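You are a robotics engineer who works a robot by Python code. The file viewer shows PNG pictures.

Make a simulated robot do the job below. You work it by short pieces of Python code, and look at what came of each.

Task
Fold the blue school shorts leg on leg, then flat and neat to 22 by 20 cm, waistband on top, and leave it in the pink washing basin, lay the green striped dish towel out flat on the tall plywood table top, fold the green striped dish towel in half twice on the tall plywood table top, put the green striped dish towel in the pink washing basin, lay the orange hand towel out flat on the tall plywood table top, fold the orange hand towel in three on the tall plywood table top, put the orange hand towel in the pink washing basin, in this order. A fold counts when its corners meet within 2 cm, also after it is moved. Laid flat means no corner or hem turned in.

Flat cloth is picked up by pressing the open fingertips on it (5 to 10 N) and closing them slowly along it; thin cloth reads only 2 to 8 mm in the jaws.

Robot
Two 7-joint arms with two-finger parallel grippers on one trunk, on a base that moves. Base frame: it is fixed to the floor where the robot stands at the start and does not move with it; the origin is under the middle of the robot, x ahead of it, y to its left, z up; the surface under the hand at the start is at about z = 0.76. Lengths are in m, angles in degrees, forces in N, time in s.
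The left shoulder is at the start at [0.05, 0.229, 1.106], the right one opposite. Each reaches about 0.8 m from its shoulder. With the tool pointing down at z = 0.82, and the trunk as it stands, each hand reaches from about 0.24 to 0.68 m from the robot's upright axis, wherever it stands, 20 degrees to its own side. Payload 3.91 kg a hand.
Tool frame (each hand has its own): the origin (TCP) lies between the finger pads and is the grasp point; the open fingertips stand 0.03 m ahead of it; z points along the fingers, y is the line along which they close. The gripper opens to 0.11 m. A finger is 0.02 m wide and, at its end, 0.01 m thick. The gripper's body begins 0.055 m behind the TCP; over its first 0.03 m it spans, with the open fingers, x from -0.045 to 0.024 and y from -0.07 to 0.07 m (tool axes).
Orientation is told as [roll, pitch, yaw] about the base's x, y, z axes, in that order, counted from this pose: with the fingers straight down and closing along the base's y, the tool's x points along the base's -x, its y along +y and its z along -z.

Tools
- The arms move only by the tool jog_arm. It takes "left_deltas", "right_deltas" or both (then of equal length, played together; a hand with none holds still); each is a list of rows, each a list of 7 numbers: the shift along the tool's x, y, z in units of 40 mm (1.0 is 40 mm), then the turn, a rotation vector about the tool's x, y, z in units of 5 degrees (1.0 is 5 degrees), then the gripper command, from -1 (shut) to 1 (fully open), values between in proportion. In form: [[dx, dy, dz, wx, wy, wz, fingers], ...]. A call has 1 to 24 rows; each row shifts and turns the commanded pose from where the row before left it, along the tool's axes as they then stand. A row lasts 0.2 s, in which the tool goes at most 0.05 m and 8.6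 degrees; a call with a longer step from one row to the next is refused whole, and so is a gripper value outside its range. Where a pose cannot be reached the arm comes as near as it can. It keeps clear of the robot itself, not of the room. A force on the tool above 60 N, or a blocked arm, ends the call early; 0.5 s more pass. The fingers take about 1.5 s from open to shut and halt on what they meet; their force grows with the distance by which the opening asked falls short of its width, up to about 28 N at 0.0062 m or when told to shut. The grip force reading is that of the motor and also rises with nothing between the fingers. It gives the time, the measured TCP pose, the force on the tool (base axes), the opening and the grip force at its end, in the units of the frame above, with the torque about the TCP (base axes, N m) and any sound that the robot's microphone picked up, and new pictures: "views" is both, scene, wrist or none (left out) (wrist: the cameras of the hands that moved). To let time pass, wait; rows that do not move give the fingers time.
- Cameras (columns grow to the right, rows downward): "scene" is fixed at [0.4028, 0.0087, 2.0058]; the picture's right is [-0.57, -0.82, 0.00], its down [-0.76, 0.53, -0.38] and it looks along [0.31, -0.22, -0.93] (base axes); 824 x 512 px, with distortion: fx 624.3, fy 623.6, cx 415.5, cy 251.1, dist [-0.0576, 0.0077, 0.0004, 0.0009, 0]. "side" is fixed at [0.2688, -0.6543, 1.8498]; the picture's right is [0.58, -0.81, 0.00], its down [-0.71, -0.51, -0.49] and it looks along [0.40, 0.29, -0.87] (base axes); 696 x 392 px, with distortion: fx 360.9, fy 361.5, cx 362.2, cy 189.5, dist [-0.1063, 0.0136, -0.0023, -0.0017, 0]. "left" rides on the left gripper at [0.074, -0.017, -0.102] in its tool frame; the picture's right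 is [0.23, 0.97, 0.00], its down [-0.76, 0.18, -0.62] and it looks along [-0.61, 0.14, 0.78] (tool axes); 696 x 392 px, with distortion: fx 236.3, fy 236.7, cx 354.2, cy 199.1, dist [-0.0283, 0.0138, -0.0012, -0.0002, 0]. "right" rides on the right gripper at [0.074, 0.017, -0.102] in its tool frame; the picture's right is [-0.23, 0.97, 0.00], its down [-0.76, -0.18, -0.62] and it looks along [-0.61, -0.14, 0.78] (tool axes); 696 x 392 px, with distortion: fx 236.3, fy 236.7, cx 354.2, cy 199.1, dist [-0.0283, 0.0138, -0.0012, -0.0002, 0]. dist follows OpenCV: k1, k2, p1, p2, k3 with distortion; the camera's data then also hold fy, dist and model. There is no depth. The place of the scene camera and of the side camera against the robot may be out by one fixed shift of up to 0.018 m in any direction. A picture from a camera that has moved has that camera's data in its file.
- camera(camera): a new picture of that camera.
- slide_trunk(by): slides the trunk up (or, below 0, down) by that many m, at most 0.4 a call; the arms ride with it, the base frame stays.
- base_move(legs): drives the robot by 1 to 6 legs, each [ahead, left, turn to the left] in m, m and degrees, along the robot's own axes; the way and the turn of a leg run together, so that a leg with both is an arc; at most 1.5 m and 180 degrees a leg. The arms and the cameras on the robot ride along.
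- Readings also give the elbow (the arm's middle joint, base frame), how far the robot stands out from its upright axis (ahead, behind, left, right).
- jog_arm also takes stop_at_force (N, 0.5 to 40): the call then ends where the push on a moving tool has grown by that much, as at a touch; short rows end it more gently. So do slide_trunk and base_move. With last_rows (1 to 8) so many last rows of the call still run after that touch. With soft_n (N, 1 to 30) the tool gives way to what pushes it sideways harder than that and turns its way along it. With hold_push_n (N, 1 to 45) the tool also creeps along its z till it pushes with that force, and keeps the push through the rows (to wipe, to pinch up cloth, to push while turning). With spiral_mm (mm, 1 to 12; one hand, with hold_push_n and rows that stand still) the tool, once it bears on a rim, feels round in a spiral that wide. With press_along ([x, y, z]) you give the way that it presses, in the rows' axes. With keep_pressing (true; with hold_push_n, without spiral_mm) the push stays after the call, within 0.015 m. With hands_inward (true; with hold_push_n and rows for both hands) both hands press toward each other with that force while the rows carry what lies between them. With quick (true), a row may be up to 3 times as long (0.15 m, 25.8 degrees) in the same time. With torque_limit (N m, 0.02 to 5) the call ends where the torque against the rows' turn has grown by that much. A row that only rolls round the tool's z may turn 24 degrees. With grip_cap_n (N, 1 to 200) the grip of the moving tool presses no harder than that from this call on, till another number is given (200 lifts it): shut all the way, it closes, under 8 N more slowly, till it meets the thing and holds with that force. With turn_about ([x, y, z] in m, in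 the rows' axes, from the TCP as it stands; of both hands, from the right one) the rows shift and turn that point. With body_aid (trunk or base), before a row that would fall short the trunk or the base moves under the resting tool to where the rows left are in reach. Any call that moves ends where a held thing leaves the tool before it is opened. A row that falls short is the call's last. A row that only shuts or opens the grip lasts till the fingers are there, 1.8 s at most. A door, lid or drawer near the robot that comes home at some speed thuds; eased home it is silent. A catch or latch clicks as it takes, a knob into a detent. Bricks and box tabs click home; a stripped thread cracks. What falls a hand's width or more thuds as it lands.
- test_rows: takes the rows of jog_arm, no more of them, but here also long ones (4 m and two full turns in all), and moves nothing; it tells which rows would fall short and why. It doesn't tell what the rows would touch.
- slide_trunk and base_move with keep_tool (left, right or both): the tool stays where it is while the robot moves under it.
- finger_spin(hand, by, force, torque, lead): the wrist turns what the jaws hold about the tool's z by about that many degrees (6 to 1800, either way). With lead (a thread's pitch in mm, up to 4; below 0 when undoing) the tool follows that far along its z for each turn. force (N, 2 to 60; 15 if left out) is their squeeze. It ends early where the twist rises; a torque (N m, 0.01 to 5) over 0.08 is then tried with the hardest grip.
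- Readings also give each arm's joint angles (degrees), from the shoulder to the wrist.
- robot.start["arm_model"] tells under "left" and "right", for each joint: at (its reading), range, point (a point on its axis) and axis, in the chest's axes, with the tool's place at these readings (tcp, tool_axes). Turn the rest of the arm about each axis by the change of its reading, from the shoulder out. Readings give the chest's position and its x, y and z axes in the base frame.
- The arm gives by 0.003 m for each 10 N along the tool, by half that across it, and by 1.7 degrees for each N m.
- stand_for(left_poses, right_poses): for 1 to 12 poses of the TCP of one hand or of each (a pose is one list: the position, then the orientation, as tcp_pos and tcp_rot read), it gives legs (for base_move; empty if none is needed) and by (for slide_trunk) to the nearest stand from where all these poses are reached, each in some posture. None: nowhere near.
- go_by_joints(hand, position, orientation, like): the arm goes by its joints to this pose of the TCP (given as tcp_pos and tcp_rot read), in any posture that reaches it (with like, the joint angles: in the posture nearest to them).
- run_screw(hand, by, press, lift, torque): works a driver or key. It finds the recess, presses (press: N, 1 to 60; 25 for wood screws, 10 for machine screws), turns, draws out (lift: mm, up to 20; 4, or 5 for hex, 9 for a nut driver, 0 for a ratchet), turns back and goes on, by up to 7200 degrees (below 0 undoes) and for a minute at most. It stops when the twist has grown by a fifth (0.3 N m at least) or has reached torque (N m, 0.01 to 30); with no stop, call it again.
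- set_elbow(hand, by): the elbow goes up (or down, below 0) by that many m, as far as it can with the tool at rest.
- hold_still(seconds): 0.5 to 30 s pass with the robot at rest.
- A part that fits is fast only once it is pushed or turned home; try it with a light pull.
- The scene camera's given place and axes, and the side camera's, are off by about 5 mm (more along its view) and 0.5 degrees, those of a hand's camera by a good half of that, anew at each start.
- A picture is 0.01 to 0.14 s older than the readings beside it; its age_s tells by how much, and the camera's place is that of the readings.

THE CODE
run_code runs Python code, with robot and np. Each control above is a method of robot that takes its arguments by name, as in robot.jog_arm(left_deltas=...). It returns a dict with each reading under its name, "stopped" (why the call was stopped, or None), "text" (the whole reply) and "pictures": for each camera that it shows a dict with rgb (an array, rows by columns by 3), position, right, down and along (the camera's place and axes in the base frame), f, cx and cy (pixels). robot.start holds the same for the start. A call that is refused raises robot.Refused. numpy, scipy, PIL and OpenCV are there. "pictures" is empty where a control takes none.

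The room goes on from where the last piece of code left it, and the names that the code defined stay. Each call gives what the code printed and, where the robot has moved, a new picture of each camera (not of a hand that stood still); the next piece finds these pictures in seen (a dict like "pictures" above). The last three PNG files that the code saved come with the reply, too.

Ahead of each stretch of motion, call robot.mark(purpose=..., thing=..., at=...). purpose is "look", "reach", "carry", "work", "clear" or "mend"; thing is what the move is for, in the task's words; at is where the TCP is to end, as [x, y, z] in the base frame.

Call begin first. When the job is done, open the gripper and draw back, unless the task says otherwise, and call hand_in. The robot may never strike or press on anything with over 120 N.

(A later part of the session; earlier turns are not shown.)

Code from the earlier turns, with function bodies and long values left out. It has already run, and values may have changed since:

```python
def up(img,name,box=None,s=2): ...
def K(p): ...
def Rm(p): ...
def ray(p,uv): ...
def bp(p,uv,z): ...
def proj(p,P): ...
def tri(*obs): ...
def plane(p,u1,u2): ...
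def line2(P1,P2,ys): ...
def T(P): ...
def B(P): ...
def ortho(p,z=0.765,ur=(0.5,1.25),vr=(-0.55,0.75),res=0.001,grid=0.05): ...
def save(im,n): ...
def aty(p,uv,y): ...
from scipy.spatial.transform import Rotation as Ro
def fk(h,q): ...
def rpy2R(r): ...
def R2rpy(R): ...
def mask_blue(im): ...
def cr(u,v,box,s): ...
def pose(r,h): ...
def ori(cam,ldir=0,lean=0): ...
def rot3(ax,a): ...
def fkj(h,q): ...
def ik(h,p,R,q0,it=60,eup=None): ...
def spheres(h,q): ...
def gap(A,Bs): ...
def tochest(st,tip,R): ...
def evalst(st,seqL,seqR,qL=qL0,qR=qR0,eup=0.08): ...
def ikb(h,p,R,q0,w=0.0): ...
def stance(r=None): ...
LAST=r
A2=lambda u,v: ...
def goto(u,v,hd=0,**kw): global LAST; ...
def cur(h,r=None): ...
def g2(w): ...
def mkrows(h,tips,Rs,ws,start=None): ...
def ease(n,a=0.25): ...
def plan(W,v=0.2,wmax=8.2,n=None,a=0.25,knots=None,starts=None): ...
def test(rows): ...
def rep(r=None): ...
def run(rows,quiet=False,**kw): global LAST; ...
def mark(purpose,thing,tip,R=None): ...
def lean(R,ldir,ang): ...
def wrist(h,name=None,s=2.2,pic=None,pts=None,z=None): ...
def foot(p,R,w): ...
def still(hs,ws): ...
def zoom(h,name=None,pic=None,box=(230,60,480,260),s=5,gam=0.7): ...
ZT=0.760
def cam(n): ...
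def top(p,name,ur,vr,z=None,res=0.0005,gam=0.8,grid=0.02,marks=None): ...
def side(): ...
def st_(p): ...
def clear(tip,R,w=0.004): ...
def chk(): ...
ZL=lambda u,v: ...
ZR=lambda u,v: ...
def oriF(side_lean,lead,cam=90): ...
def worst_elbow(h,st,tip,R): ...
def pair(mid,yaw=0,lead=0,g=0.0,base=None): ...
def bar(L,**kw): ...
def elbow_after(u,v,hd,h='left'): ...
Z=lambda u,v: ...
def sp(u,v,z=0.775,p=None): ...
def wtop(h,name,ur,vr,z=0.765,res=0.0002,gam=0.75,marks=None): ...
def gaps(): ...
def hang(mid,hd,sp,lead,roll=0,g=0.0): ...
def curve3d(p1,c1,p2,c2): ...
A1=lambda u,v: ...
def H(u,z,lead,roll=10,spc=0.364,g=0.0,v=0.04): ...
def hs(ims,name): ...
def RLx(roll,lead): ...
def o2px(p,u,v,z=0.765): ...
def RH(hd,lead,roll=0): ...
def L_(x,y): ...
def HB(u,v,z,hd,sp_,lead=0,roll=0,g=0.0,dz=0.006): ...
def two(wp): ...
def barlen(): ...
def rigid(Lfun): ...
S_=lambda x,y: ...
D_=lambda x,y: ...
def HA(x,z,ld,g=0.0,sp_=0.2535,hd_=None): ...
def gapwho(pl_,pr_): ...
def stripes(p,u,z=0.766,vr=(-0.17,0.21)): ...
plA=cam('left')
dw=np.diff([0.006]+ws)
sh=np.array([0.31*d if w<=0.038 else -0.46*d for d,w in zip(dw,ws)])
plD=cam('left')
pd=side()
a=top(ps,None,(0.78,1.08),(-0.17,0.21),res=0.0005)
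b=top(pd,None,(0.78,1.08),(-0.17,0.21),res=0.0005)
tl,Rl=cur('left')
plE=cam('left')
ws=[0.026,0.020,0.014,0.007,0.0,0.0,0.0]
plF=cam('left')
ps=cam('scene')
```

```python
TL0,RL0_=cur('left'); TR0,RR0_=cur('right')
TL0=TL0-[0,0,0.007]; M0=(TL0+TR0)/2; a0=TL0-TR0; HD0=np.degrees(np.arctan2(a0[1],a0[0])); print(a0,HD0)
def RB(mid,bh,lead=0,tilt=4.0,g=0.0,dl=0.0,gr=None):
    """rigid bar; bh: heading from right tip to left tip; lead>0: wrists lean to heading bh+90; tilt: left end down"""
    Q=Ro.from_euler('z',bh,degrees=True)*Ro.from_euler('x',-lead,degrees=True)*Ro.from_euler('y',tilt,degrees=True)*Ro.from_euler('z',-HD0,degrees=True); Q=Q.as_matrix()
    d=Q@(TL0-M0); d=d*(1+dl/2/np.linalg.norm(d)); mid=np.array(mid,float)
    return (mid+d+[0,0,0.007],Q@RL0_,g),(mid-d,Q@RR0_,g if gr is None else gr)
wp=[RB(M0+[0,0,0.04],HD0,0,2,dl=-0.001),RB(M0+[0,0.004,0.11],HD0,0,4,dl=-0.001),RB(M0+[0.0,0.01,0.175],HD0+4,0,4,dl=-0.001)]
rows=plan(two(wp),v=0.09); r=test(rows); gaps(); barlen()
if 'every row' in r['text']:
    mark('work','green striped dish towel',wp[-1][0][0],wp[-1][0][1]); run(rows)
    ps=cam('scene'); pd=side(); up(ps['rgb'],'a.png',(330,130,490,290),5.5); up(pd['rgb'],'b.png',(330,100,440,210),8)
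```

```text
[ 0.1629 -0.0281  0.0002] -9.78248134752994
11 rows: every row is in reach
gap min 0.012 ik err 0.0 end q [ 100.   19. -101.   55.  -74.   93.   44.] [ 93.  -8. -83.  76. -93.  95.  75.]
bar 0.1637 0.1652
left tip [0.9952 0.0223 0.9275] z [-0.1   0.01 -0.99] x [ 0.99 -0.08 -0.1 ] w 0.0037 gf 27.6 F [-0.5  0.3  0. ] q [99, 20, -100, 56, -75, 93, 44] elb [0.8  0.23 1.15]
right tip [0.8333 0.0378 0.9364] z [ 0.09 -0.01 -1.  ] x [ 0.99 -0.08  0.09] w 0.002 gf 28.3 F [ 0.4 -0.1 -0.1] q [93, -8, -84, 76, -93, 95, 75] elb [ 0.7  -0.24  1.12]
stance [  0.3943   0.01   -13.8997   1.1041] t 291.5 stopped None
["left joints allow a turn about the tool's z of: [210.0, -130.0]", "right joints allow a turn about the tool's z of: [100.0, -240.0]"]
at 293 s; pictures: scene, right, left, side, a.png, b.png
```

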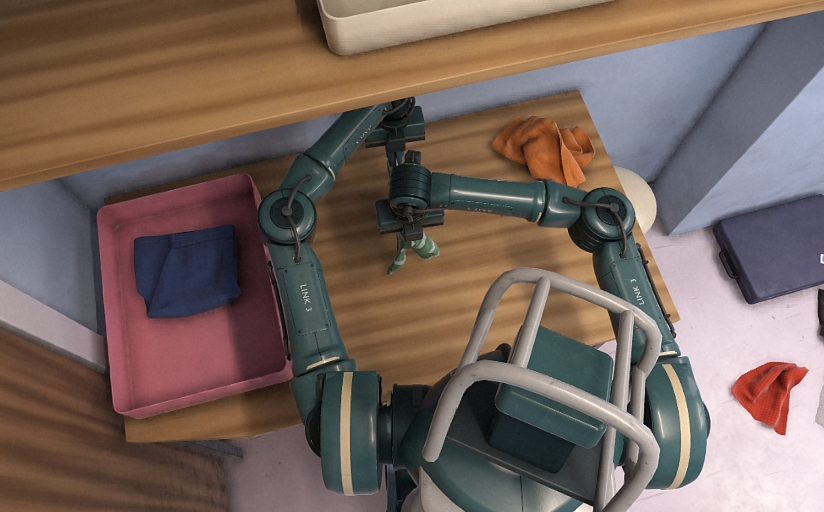

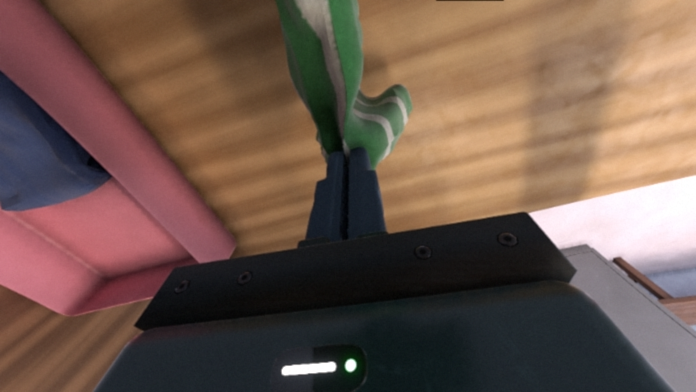

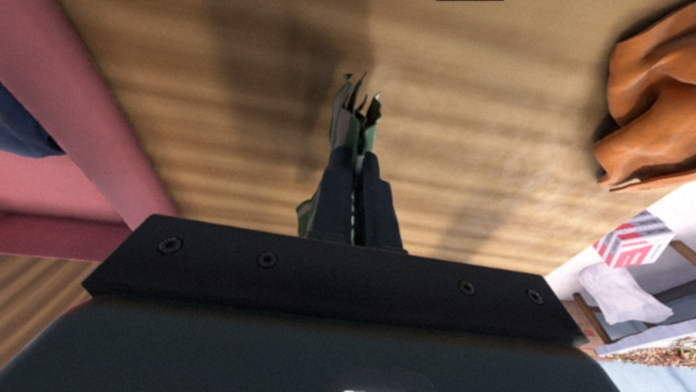

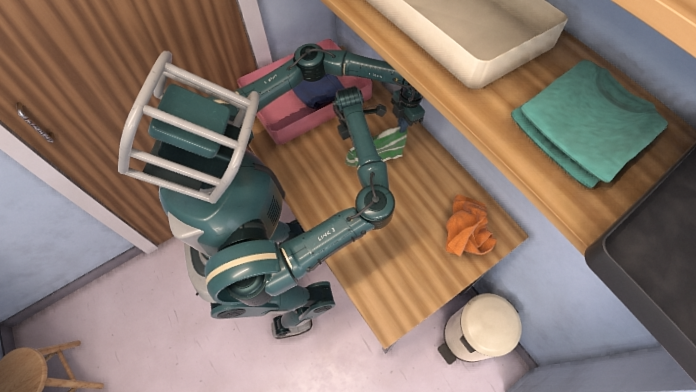

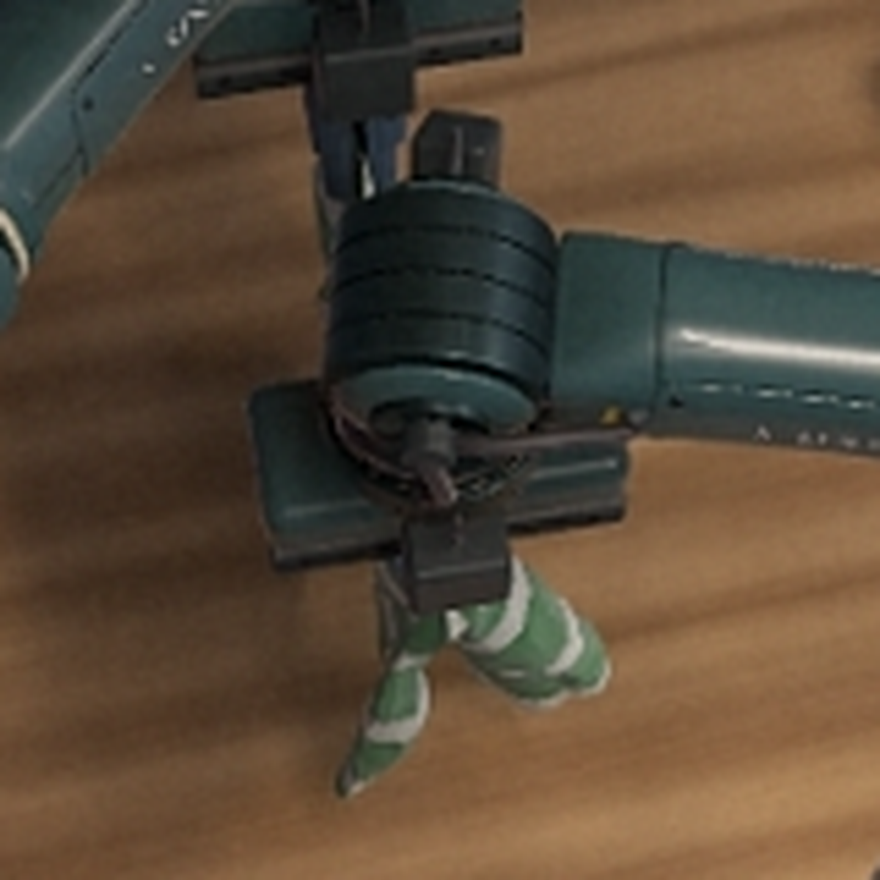

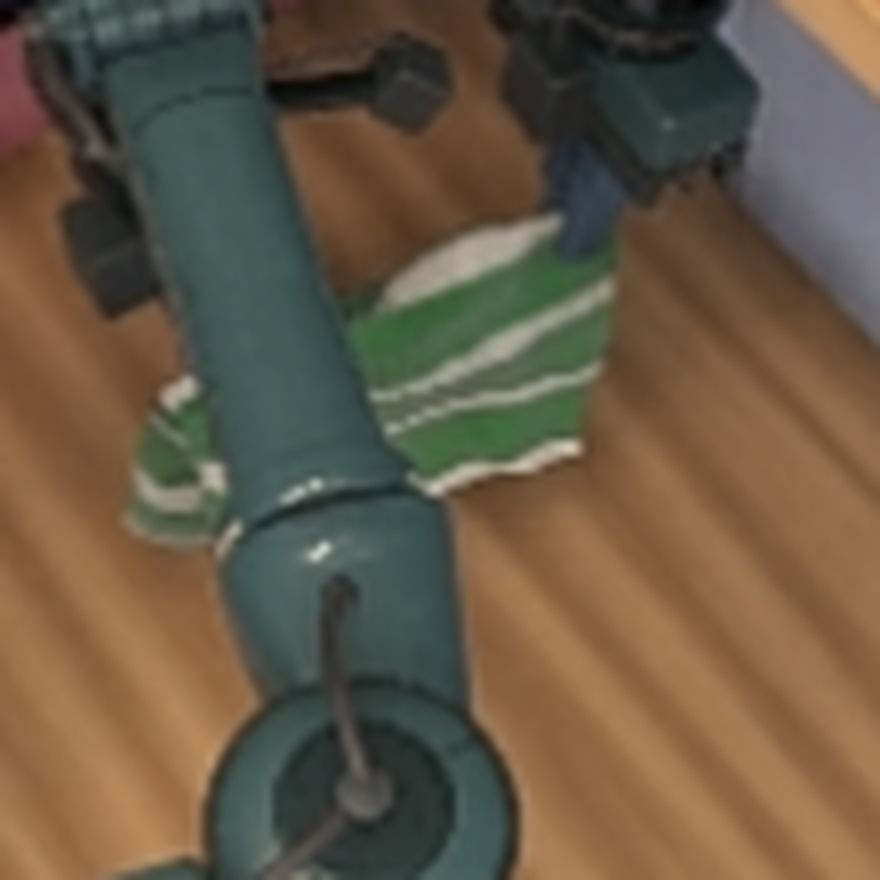

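```python
pl=zoom('left',name='a.png',box=(305,55,415,175),s=8,gam=0.55); pr=zoom('right',name='b.png',box=(260,0,440,200),s=4.5,gam=0.7)
S_=lambda x,y:(330+x/5.5,130+y/5.5); D_=lambda x,y:(330+x/8,100+y/8)
X,e=tri((pd,D_(580,450)),(pl,(378,94))); print('R0',T(X).round(3),e)
X,e=tri((ps,S_(343,795)),(pd,D_(160,405))); print('left leg?',T(X).round(3),e)
X,e=tri((ps,S_(343,795)),(pd,D_(130,520))); print('left leg?',T(X).round(3),e)
X,e=tri((ps,S_(605,680)),(pr,(408,90))); print('right leg',T(X).round(3),e)
```

```text
R0 [ 0.997 -0.002  0.802] [0.003, 0.003]
left leg? [0.815 0.081 0.86 ] [0.0208, 0.0208]
left leg? [0.815 0.078 0.8  ] [0.0001, 0.0001]
right leg [ 0.836 -0.026  0.794] [0.004, 0.004]
at 294 s; pictures: a.png, b.png
```

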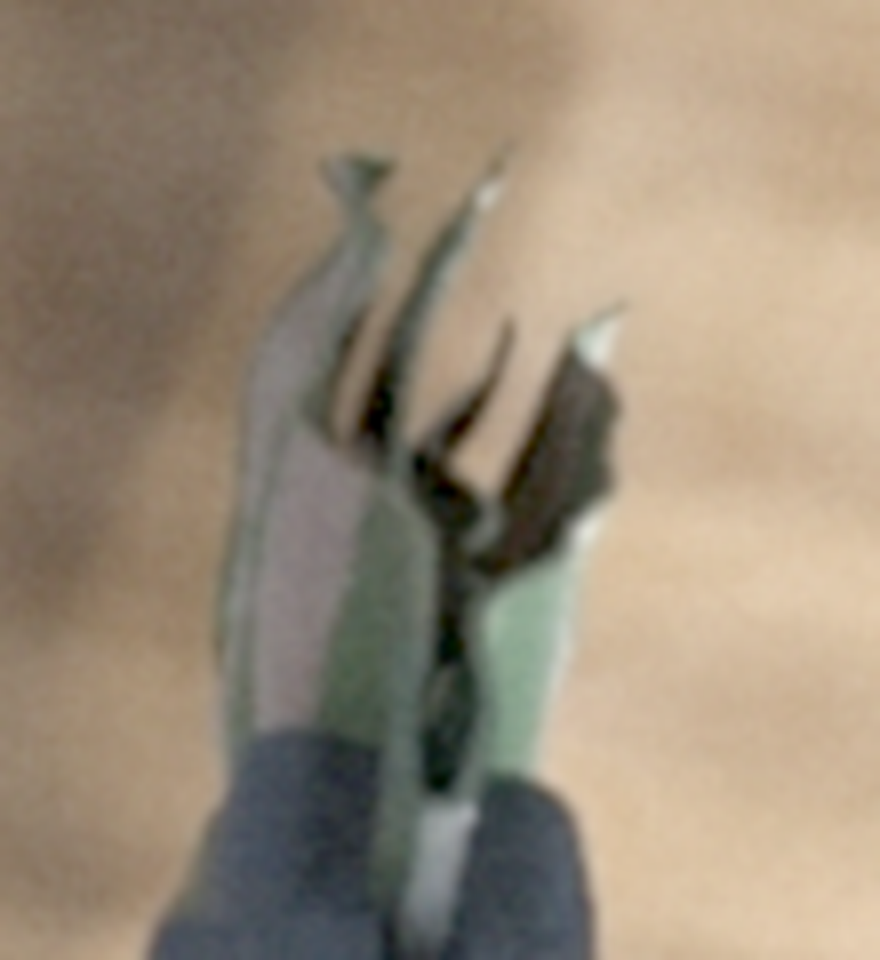

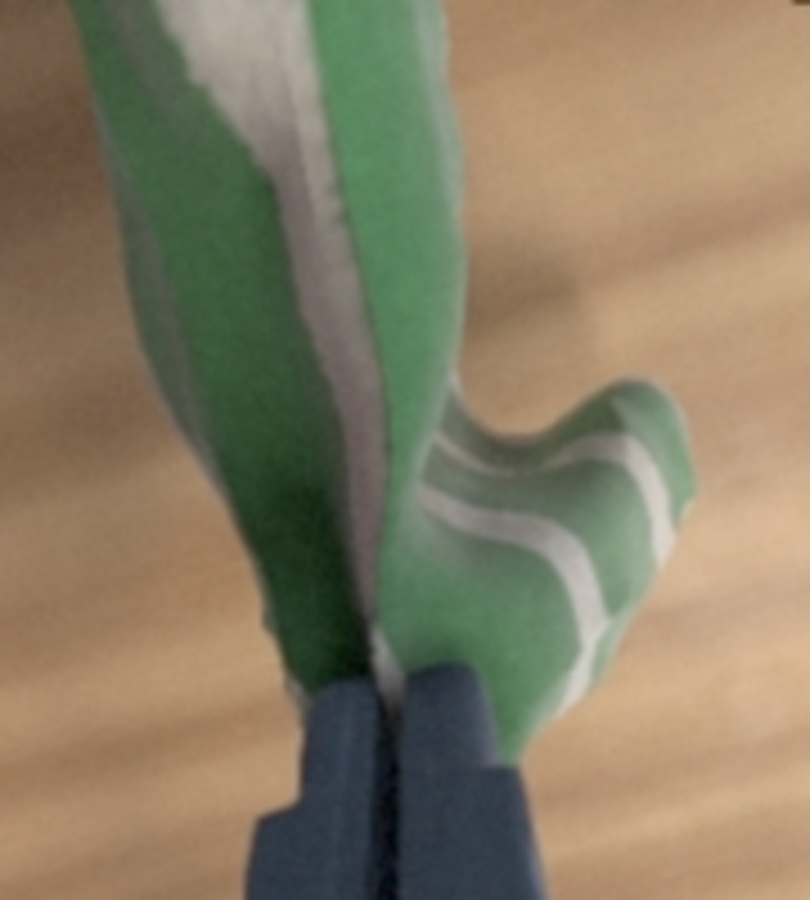

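```python
BH=84; dv=np.array([np.cos(np.radians(BH-90)),np.sin(np.radians(BH-90))]); O=np.array([0.975,0.035])
def GA(x,z,ld,g=0.0,bh=None,tilt=4): p=O-dv*x; return RB([p[0],p[1],z],BH if bh is None else bh,ld,tilt,g,dl=-0.001)
turn=[RB([0.92,0.035,0.93],25,0,4,dl=-0.001),RB([0.96,0.035,0.925],58,12,4,dl=-0.001),GA(-0.05,0.915,33)]
arc=[(-0.01,0.896,34),(0.03,0.884,35),(0.065,0.866,36),(0.095,0.84,37),(0.12,0.81,38),(0.14,0.782,38)]
rows=plan(two(turn+[GA(*a) for a in arc]),v=0.15); rows=rigid(lambda s:0*s+0.1645); r=test(rows); gaps(); chk()
```

```text
24 rows: every row is in reach
gap min 0.013 ik err 0.001 end q [  32.   63.  -62.  135. -161.   74.  169.] [  80.    9. -109.  110. -146.   78.   14.]
left body over table 0.045 to basin 0.07 top 1.195
right body over table 0.047 to basin 0.254 top 1.199
at 294 s; pictures: scene, side
```

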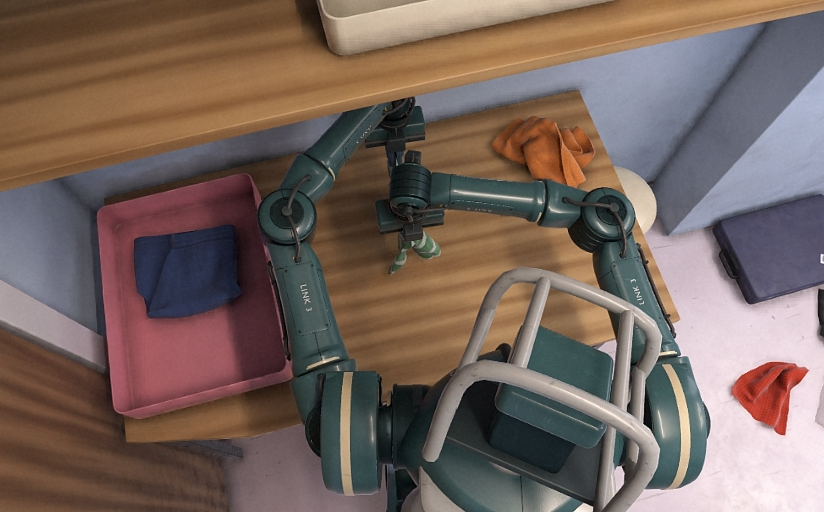

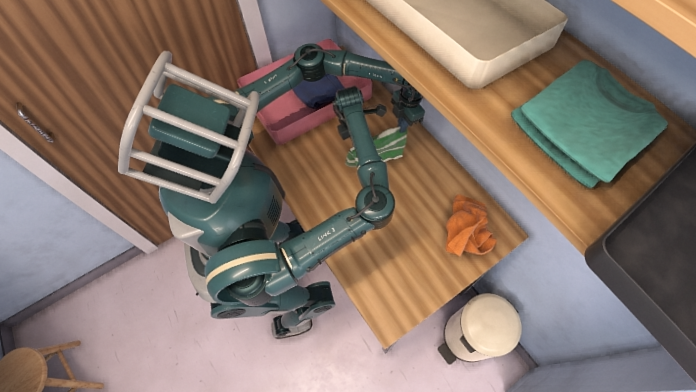

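```python
print([j['range'] for j in robot.start['arm_model']['left']['joints']] if 'joints' in robot.start['arm_model']['left'] else robot.start['arm_model']['left'].keys())
for BH,O in [(80,(1.02,0.02)),(76,(1.02,0.0)),(76,(1.03,0.03)),(70,(1.02,0.0))]:
    O=np.array(O); dv=np.array([np.cos(np.radians(BH-90)),np.sin(np.radians(BH-90))])
    turn=[RB([0.93,0.03,0.93],22,0,4,dl=-0.001),RB([0.99,0.02,0.925],52,12,4,dl=-0.001),GA(-0.05,0.915,33)]
    rows=plan(two(turn+[GA(*a) for a in arc]),v=0.15); rows=rigid(lambda s:0*s+0.1645); print(BH,O); r=test(rows); gaps()
```

```text
dict_keys(['at', 'range', 'point', 'axis', 'slides', 'tcp', 'tool_axes'])
80 [1.02 0.02]
24 rows: every row is in reach
gap min 0.013 ik err 0.0 end q [  56.   64.  -83.  126. -153.   62.  169.] [  81.    7. -108.  101. -143.   74.   13.]
76 [1.02 0.  ]
26 rows: every row is in reach
gap min 0.013 ik err 0.0 end q [  67.   63.  -95.  124. -151.   57.  169.] [  81.    7. -109.  102. -142.   77.   17.]
76 [1.03 0.03]
26 rows: every row is in reach
gap min 0.013 ik err 0.0 end q [  76.   67. -106.  122. -150.   50.  169.] [  82.    1. -109.   96. -140.   76.   17.]
70 [1.02 0.  ]
25 rows: every row is in reach
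gap min 0.013 ik err 0.0 end q [  80.   65. -109.  121. -147.   46.  164.] [  83.    1. -110.   98. -139.   81.   24.]
at 294 s; pictures: scene, side
```

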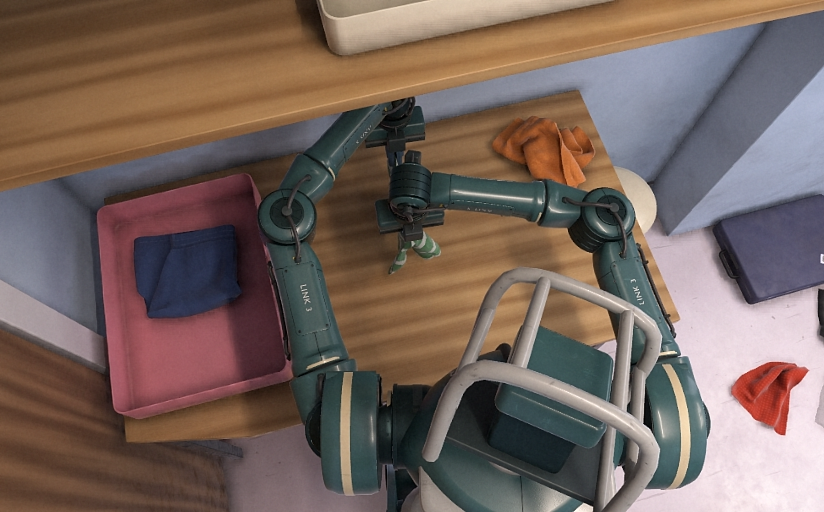

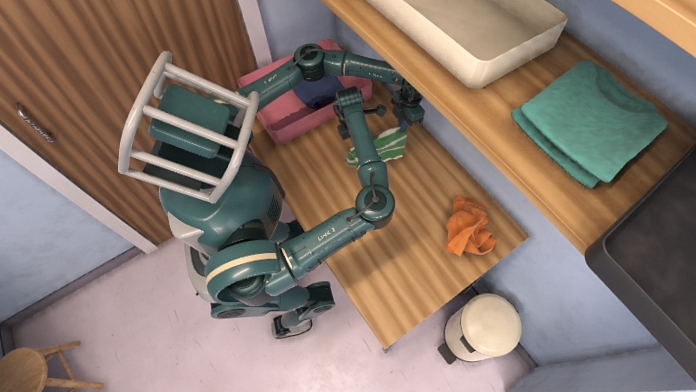

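```python
BH=65; O=np.array([1.02,0.0]); dv=np.array([np.cos(np.radians(BH-90)),np.sin(np.radians(BH-90))])
turn=[RB([0.94,0.02,0.93],18,3,4,dl=-0.001),RB([1.00,0.0,0.925],44,15,4,dl=-0.001),GA(-0.05,0.915,33)]
rows=plan(two(turn+[GA(*a) for a in arc]),v=0.15); rows=rigid(lambda s:0*s+0.1645); r=test(rows); gaps()
if 'every row' in r['text']:
    rows=plan(two(turn),v=0.14); rows=rigid(lambda s:0*s+np.linalg.norm(cur('left')[0]-cur('right')[0])); r=test(rows)
    mark('work','green striped dish towel',turn[-1][0][0],turn[-1][0][1]); run(rows)
    ps=cam('scene'); pd=side(); up(ps['rgb'],'a.png',(350,110,490,230),7); up(pd['rgb'],'b.png',(365,110,455,200),9)
```

```text
22 rows: every row is in reach
gap min 0.013 ik err 0.0 end q [  79.   67. -107.  117. -140.   39.  152.] [  84.   -5. -111.   94. -135.   83.   29.]
12 rows: every row is in reach
left tip [1.1019 0.0507 0.9165] z [ 0.46 -0.32 -0.83] x [ 0.46  0.88 -0.09] w 0.0037 gf 28.0 F [-0.3  2.1  0.6] q [97, 38, -103, 73, -91, 50, 116] elb [0.79 0.33 1.13]
right tip [ 1.0279 -0.0933  0.9186] z [ 0.53 -0.15 -0.84] x [0.36 0.93 0.06] w 0.002 gf 28.3 F [-0.6 -0.6  3. ] q [94, -2, -98, 60, -114, 72, -14] elb [ 0.69 -0.27  1.12]
stance [  0.3945   0.0099 -13.8997   1.1052] t 297.4 stopped None
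["left joints allow a turn about the tool's z of: [280.0, -50.0]", "right joints allow a turn about the tool's z of: [200.0, -160.0]"]
at 299 s; pictures: scene, right, left, side, a.png, b.png
```

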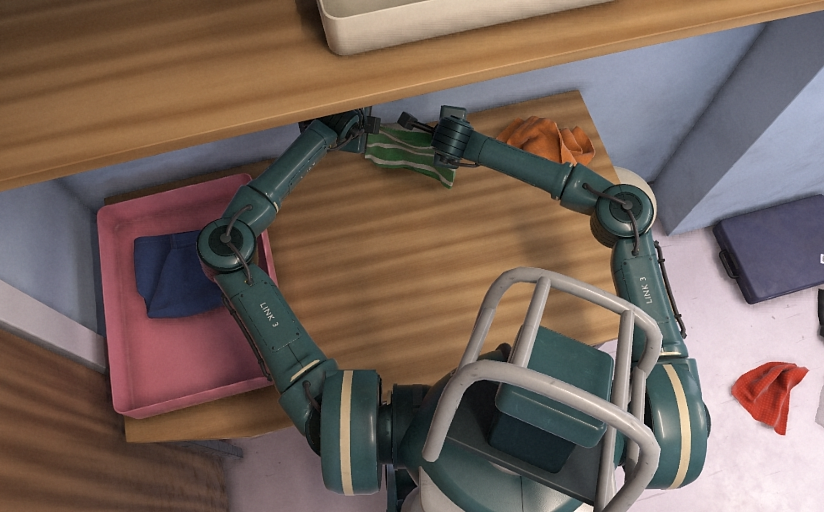

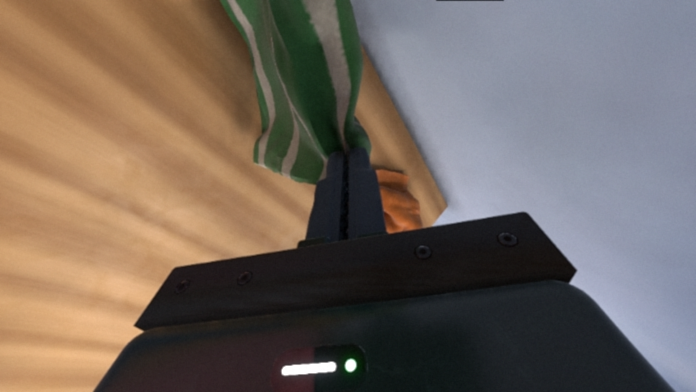

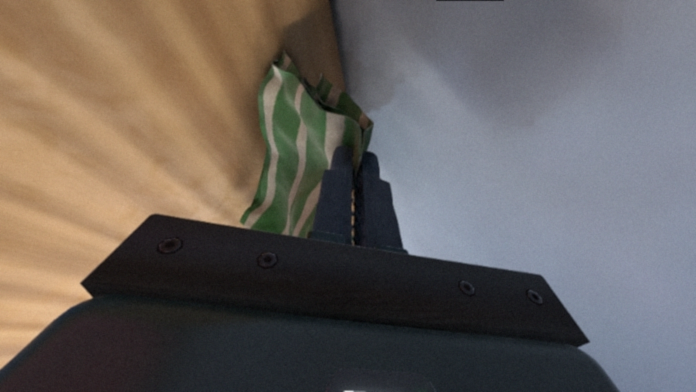

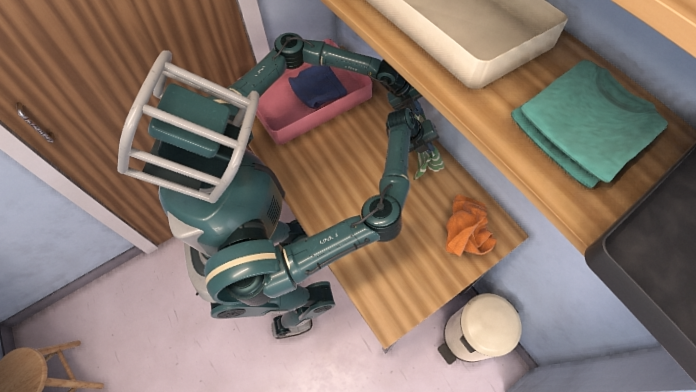

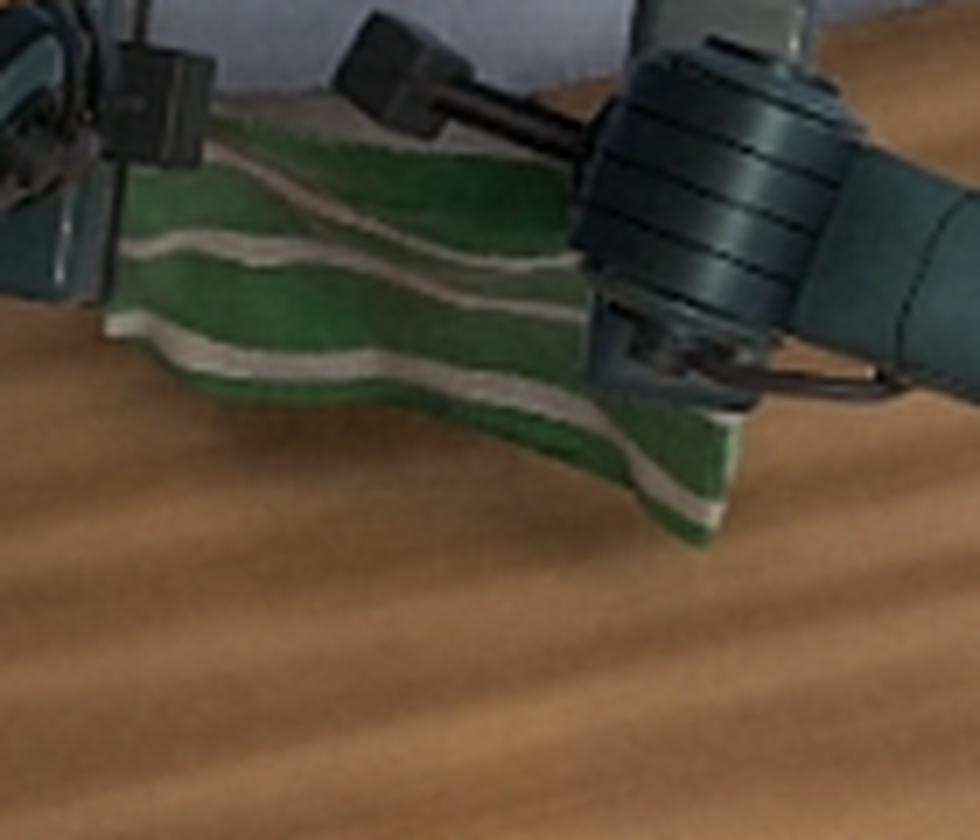

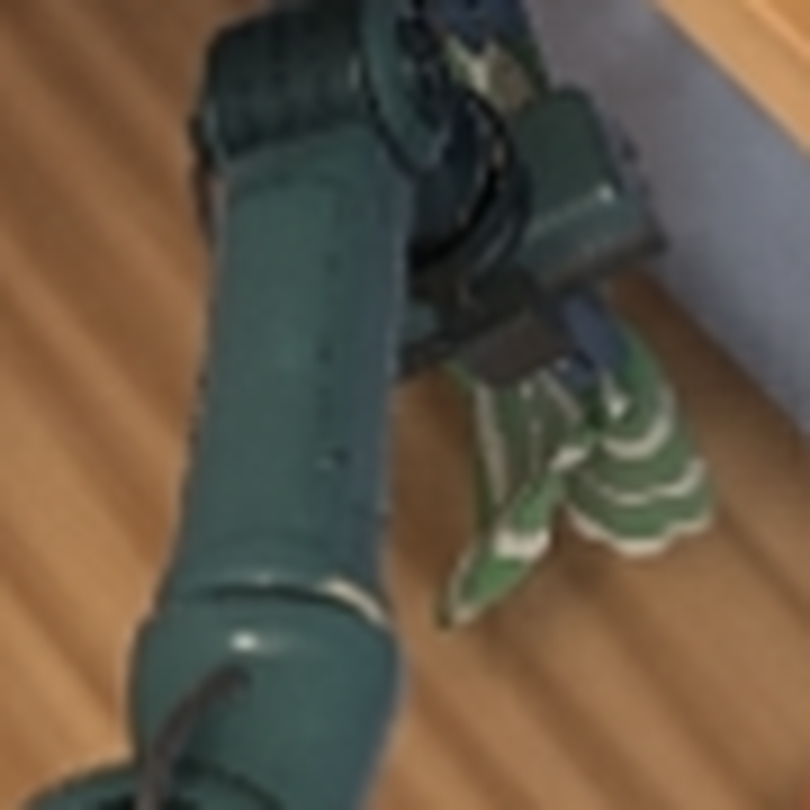

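```python
pl=zoom('left',name='a.png',box=(230,40,400,240),s=4.5,gam=0.6); pr=zoom('right',name='b.png',box=(200,0,400,200),s=4.5,gam=0.6)
S_=lambda x,y:(350+x/7,110+y/7); D_=lambda x,y:(365+x/9,110+y/9)
def loc(X): X=T(X); d=X[:2]-(O+dv*0.05); return np.round([-d@dv, d@np.array([-dv[1],dv[0]]), X[2]],3)
X,e=tri((ps,S_(708,547)),(pd,D_(445,625))); print('left leg tip (toward me, left, z)',loc(X),e)
X,e=tri((ps,S_(708,547)),(pr,(253,160))); print('left leg tip',loc(X),e)
X,e=tri((ps,S_(735,418)),(pd,D_(535,545))); print('left leg stripe2',loc(X),e)
X,e=tri((ps,S_(108,328)),(pl,(273,66))); print('L0 stripe1 end',loc(X),e)
c1=[S_(125,335),S_(170,365),S_(220,395),S_(300,402),S_(385,402),S_(500,432),S_(630,488),S_(705,546)]
c2=[(270,66),(263,80),(259,100),(261,120),(267,150),(262,180),(252,205),(241,221)]
for X in curve3d(ps,c1,pl,c2): print(loc(B(X)))
```

```text
left leg tip (toward me, left, z) [ 0.044 -0.104  0.788] [0.0008, 0.0008]
left leg tip [ 0.048 -0.1    0.79 ] [0.0054, 0.0054]
left leg stripe2 [ 0.019 -0.105  0.835] [0.0034, 0.0034]
L0 stripe1 end [0.01  0.096 0.805] [0.0017, 0.0017]
Traceback (most recent call last):
  File "code154", line 10, in <module>
    for X in curve3d(ps,c1,pl,c2): print(loc(B(X)))
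                                             ~^^^
  File "code4", line 5, in B
    def B(P): return np.array(P,float)@RT
                     ~~~~~~~~~~~~~~~~~^~~
ValueError: matmul: Input operand 1 has a mismatch in its core dimension 0, with gufunc signature (n?,k),(k,m?)->(n?,m?) (size 3 is different from 4)
at 299 s; pictures: a.png, b.png
```

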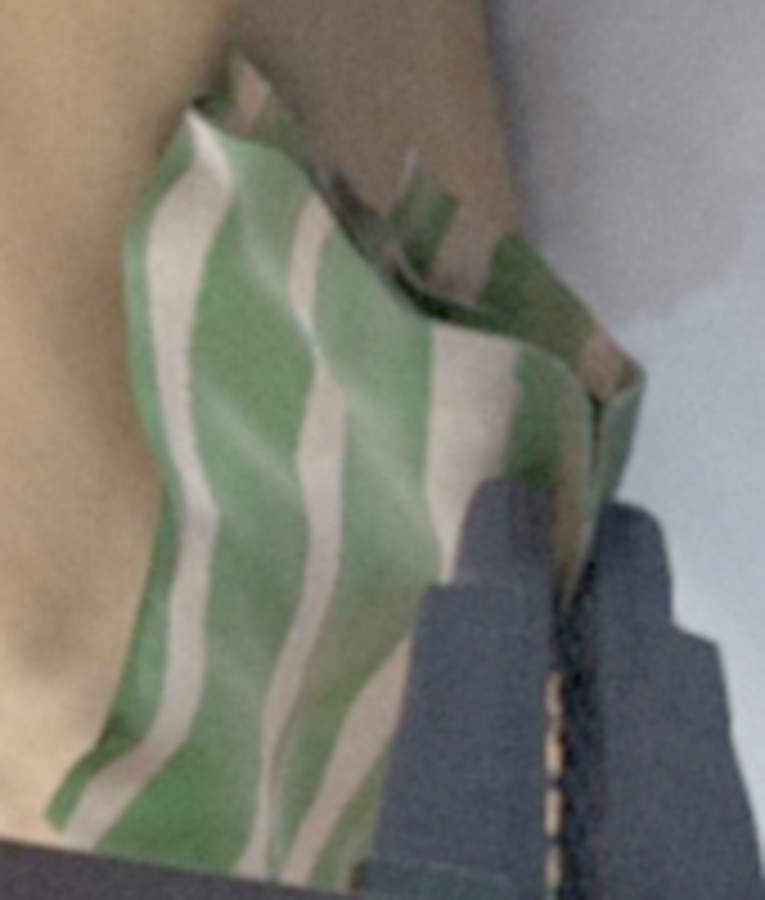

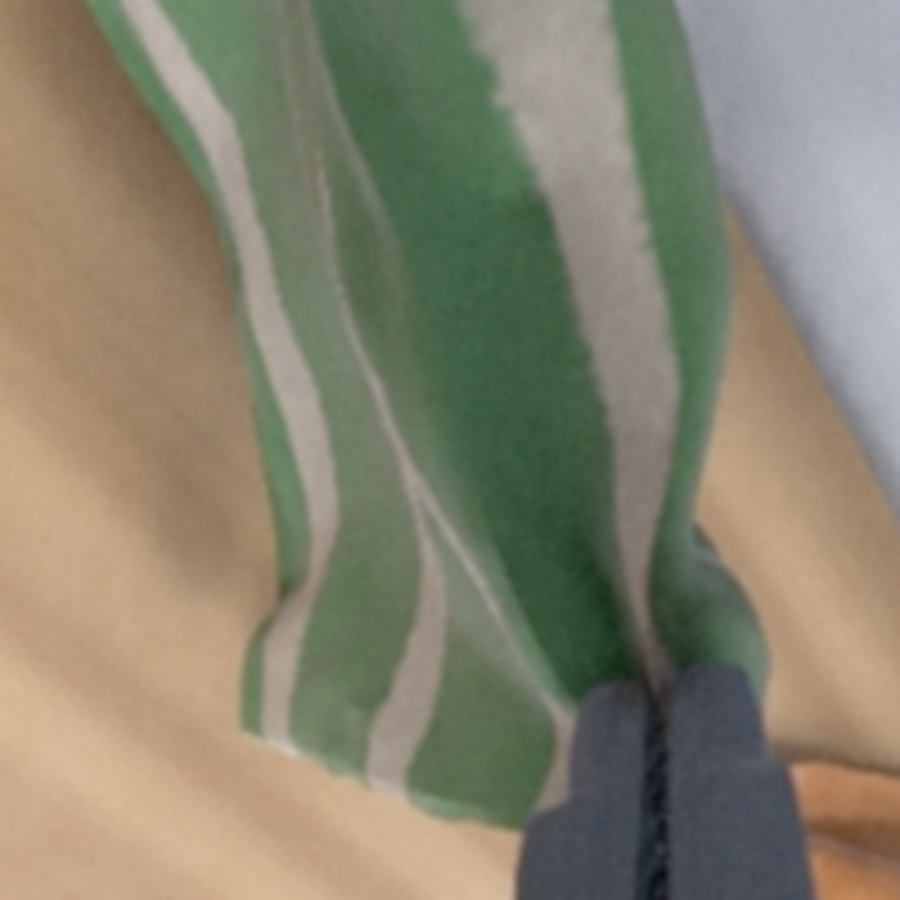

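```python
print(robot.start['arm_model']['left']['range'],robot.start['arm_model']['right']['range'])
print(LAST['text'][-420:])
up(cam('side')['rgb'],'a.png',None,2)
```

```text
[[-66.0, 170.0], [-23.0, 147.0], [-147.0, 147.0], [2.0, 144.0], [-164.0, 164.0], [-115.0, 115.0], [-172.0, 172.0]] [[-66.0, 170.0], [-23.0, 147.0], [-147.0, 147.0], [2.0, 144.0], [-164.0, 164.0], [-115.0, 115.0], [-172.0, 172.0]]
1.6, -14.0]
right_elbow: [0.5621, -0.4881, 1.124]
left joints allow a turn about the tool's z of: [280.0, -50.0]
right joints allow a turn about the tool's z of: [200.0, -160.0]
trunk travel left (down, up): [-0.325, 0.178]
robot x, y, heading: [0.3695, -0.1292, -33.7]
stands out: [0.69, 0.3, 0.47, 0.3]
chest position: [0.3743, -0.125, 1.1052]
chest axes: [[0.831, -0.5563, 0.0], [0.5563, 0.831, 0.0], [0.0, 0.0, 1.0]]
at 299 s; pictures: a.png
```

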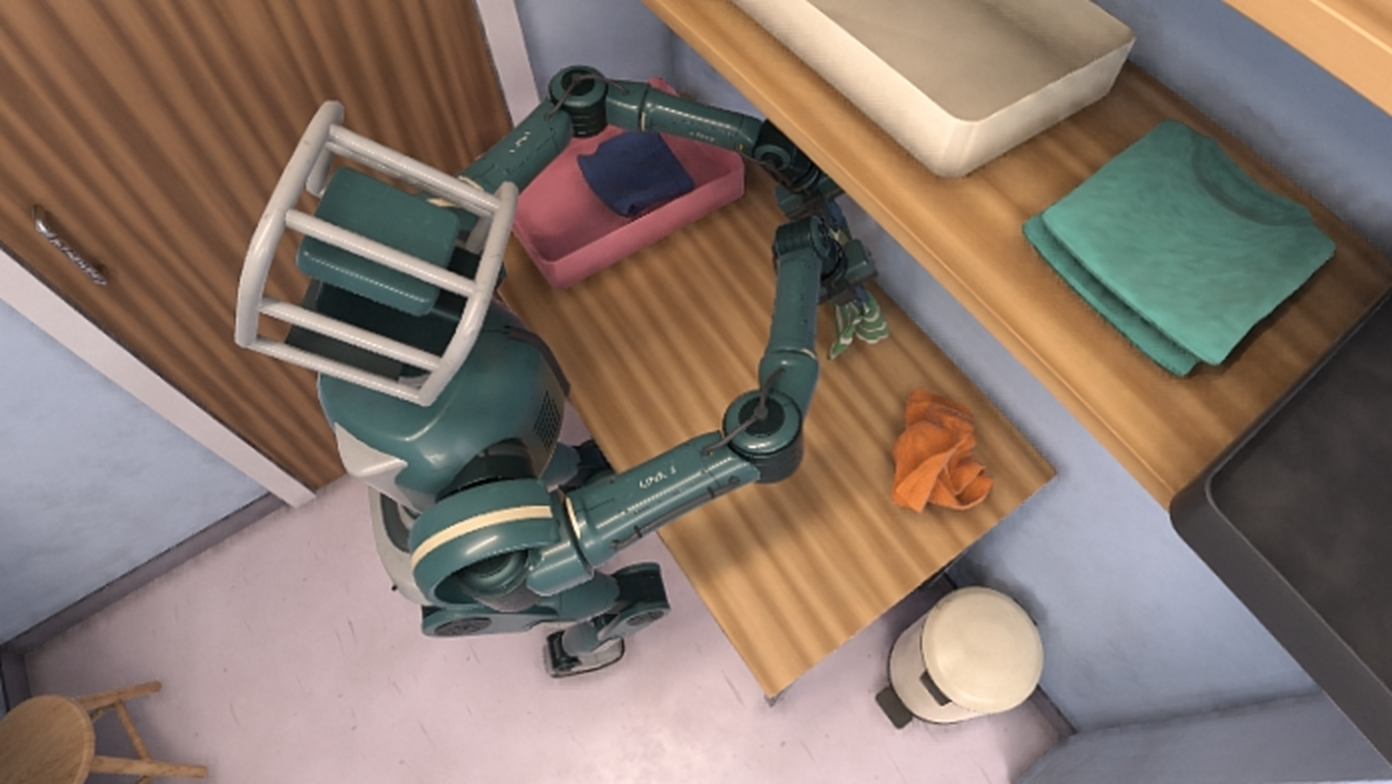

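```python
def trial(st,wps,q=None,show=True):
    st=np.r_[st[:3],1.104]; ql=np.array(LAST['left_joint angles']) if q is None else q[0]; qr=np.array(LAST['right_joint angles']) if q is None else q[1]
    for w in wps:
        ql,e1=ikb('left',*tochest(st,w[0][0],w[0][1]),ql); qr,e2=ikb('right',*tochest(st,w[1][0],w[1][1]),qr)
        if show: print(np.round((w[0][0]+w[1][0])/2,2),'err',round(e1,3),round(e2,3),ql.round().astype(int),qr.round().astype(int),'gap',round(gap(spheres('left',ql),spheres('right',qr)),3),'elb v max',np.round(worst_elbow('left',st,w[0][0],w[0][1])[1],2))
    return ql,qr
for st,bh,vc in [((0.08,0.02,0),72,0.03),((0.06,0.0,8),80,0.06),((0.05,0.0,0),80,0.0)]:
    print(st,bh)
    trial(st,[RB([0.62,vc,0.93],bh,15),RB([0.50,vc,0.92],bh,3),RB([0.50,vc,0.80],bh,0),RB([0.58,vc,0.79],bh,-8)])
```

```text
(0.08, 0.02, 0) 72
[0.62 0.03 0.93] err 0.0 0.0 [ 104   28 -103   84  -82   69  127] [ 98  26 -93  96 -97  84  -2] gap 0.013 elb v max 0.38
[0.5  0.03 0.92] err 0.0 0.0 [ 107   33 -105  104  -76   75  140] [ 98  32 -91 115 -87  86  10] gap 0.013 elb v max 0.41
[0.5  0.03 0.8 ] err 0.0 0.0 [  95   29 -112   99  -85   66  140] [ 85  32 -99 112 -99  75   8] gap 0.013 elb v max 0.4
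[0.58 0.03 0.79] err 0.0 0.0 [  89   17 -107   66  -75   77  119] [ 82  26 -95  85 -88  78 -14] gap 0.013 elb v max 0.33
(0.06, 0.0, 8) 80
[0.62 0.06 0.93] err 0.0 0.0 [ 102   21 -102   75  -81   70  125] [ 98  29 -93  93 -97  83  -9] gap 0.013 elb v max 0.37
[0.5  0.06 0.92] err 0.0 0.0 [ 106   29 -104   97  -76   76  138] [ 97  34 -91 111 -87  86   4] gap 0.013 elb v max 0.41
[0.5  0.06 0.8 ] err 0.0 0.0 [  94   26 -110   92  -83   67  137] [ 85  33 -99 107 -98  75   3] gap 0.013 elb v max 0.4
[0.58 0.06 0.79] err 0.0 0.0 [  87   10 -106   54  -74   80  115] [ 82  26 -94  80 -87  79 -20] gap 0.013 elb v max 0.31
(0.05, 0.0, 0) 80
[0.62 0.   0.93] err 0.0 0.0 [ 103   24 -104   79  -83   69  134] [ 97  26 -92  87 -96  82 -19] gap 0.013 elb v max 0.34
[0.5  0.   0.92] err 0.0 0.0 [ 107   30 -105   99  -76   75  147] [ 97  33 -90 107 -86  86  -7] gap 0.013 elb v max 0.37
[0.5 0.  0.8] err 0.0 0.0 [  95   27 -111   95  -84   66  146] [ 85  32 -98 103 -96  76  -9] gap 0.013 elb v max 0.37
[0.58 0.   0.79] err 0.0 0.0 [  88   14 -106   59  -74   78  123] [ 82  22 -94  72 -86  81 -31] gap 0.013 elb v max 0.29
at 299 s; pictures: none, as the robot has not moved
```

```python
BL=np.linalg.norm(cur('left')[0]-cur('right')[0]); print(BL)
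mark('work','green striped dish towel',[0.77,0.235,0.916],cur('left')[1])
goto(0.09,0.02,0); rep()
st=stance()[0]; print(st)
wp=[RB([0.62,0.10,0.925],78,16,4,dl=-0.001),RB([0.515,0.05,0.905],78,4,4,dl=-0.001),RB([0.497,0.04,0.84],78,0,4,dl=-0.001),RB([0.535,0.04,0.815],78,-6,4,dl=-0.001)]
rows=plan(two(wp),v=0.15); rows=rigid(lambda s:0*s+BL); r=test(rows); gaps(); chk()
```

```text
0.1618612984720813
base [-0.304 -0.027] 13.9 -> [ 0.0924  0.0208 -0.2275  1.1053] None
left tip [0.7701 0.228  0.9172] z [ 0.52 -0.21 -0.83] x [ 0.24  0.97 -0.09] w 0.0037 gf 27.5 F [-0.6  1.8  0.7] q [97, 38, -103, 73, -91, 50, 116] elb [0.4  0.42 1.13]
right tip [0.7321 0.0704 0.9189] z [ 0.55 -0.02 -0.84] x [0.13 0.99 0.06] w 0.002 gf 27.7 F [-0.4 -0.3  2.5] q [94, -2, -98, 60, -114, 72, -14] elb [ 0.45 -0.18  1.12]
stance [ 0.0924  0.0208 -0.2275  1.1053] t 301.0 stopped None
[ 0.0924  0.0208 -0.2275  1.1053]
15 rows: every row is in reach
gap min 0.01 ik err 0.0 end q [  95.   29. -109.   92.  -78.   72.  139.] [ 84.  28. -94.  99. -90.  80.  -9.]
left body over table 0.131 to basin 0.1 top 1.187
right body over table 0.133 to basin 0.218 top 1.192
at 302 s; pictures: scene, right, left, side
```

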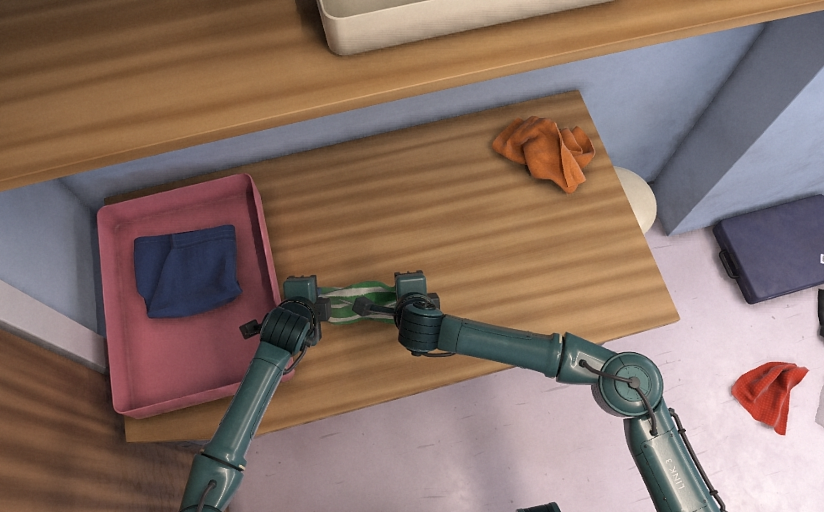

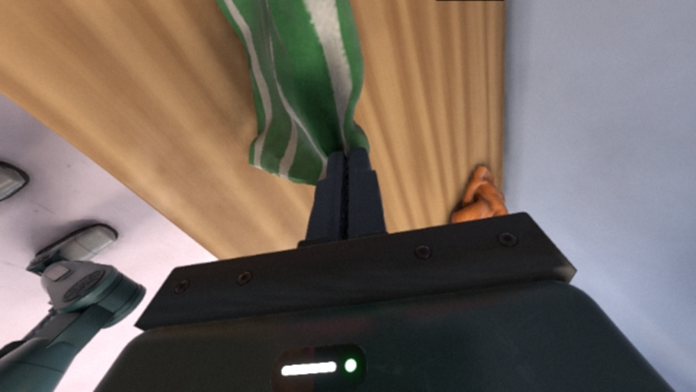

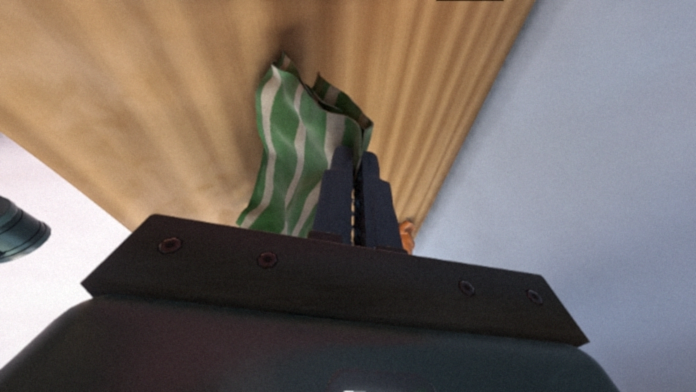

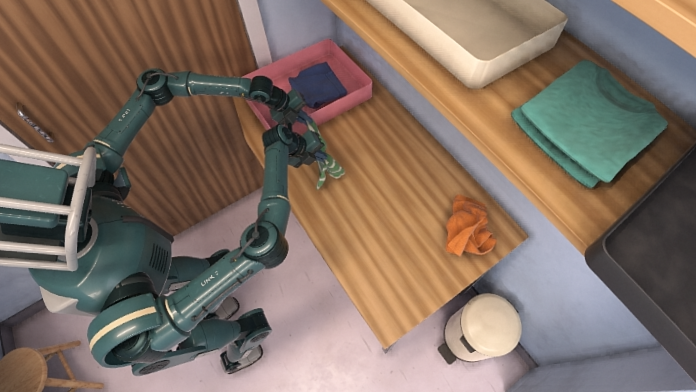

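```python
print(T(bp(cam('scene'),(400,380),ZT)).round(3))
wp=[RB([0.62,0.10,0.925],78,16,4),RB([0.512,0.05,0.905],78,4,4),RB([0.497,0.04,0.84],78,0,4),RB([0.56,0.04,0.815],78,-8,4)]
rows=plan(two(wp),v=0.15); rows=rigid(lambda s:np.interp(s,[0,0.3,1],[BL,0.164,0.164])); r=test(rows); gaps()
if 'every row' in r['text']:
    mark('work','green striped dish towel',wp[-1][0][0],wp[-1][0][1]); run(rows)
    ps=cam('scene'); pd=side(); up(ps['rgb'],'a.png',(300,320,520,470),5); up(pd['rgb'],'b.png',(240,150,350,260),8)
```

```text
[0.608 0.115 0.76 ]
17 rows: every row is in reach
gap min 0.01 ik err 0.0 end q [  93.   25. -108.   83.  -75.   76.  133.] [ 83.  26. -93.  91. -87.  81. -15.]
left tip [0.5769 0.121  0.816 ] z [-0.15 -0.07 -0.99] x [ 0.18  0.98 -0.1 ] w 0.0037 gf 27.4 F [-0.1 -0.5  0.4] q [93, 26, -108, 82, -76, 76, 133] elb [0.43 0.36 1.11]
right tip [ 0.5437 -0.0401  0.8202] z [-0.11  0.12 -0.99] x [0.2  0.98 0.09] w 0.002 gf 27.7 F [ 0.5  0.8 -0.6] q [83, 26, -92, 91, -88, 81, -15] elb [ 0.42 -0.33  1.07]
stance [ 0.0921  0.0207 -0.2202  1.1054] t 307.8 stopped None
["left joints allow a turn about the tool's z of: [300.0, -40.0]", "right joints allow a turn about the tool's z of: [190.0, -150.0]"]
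at 309 s; pictures: scene, right, left, side, a.png, b.png
```

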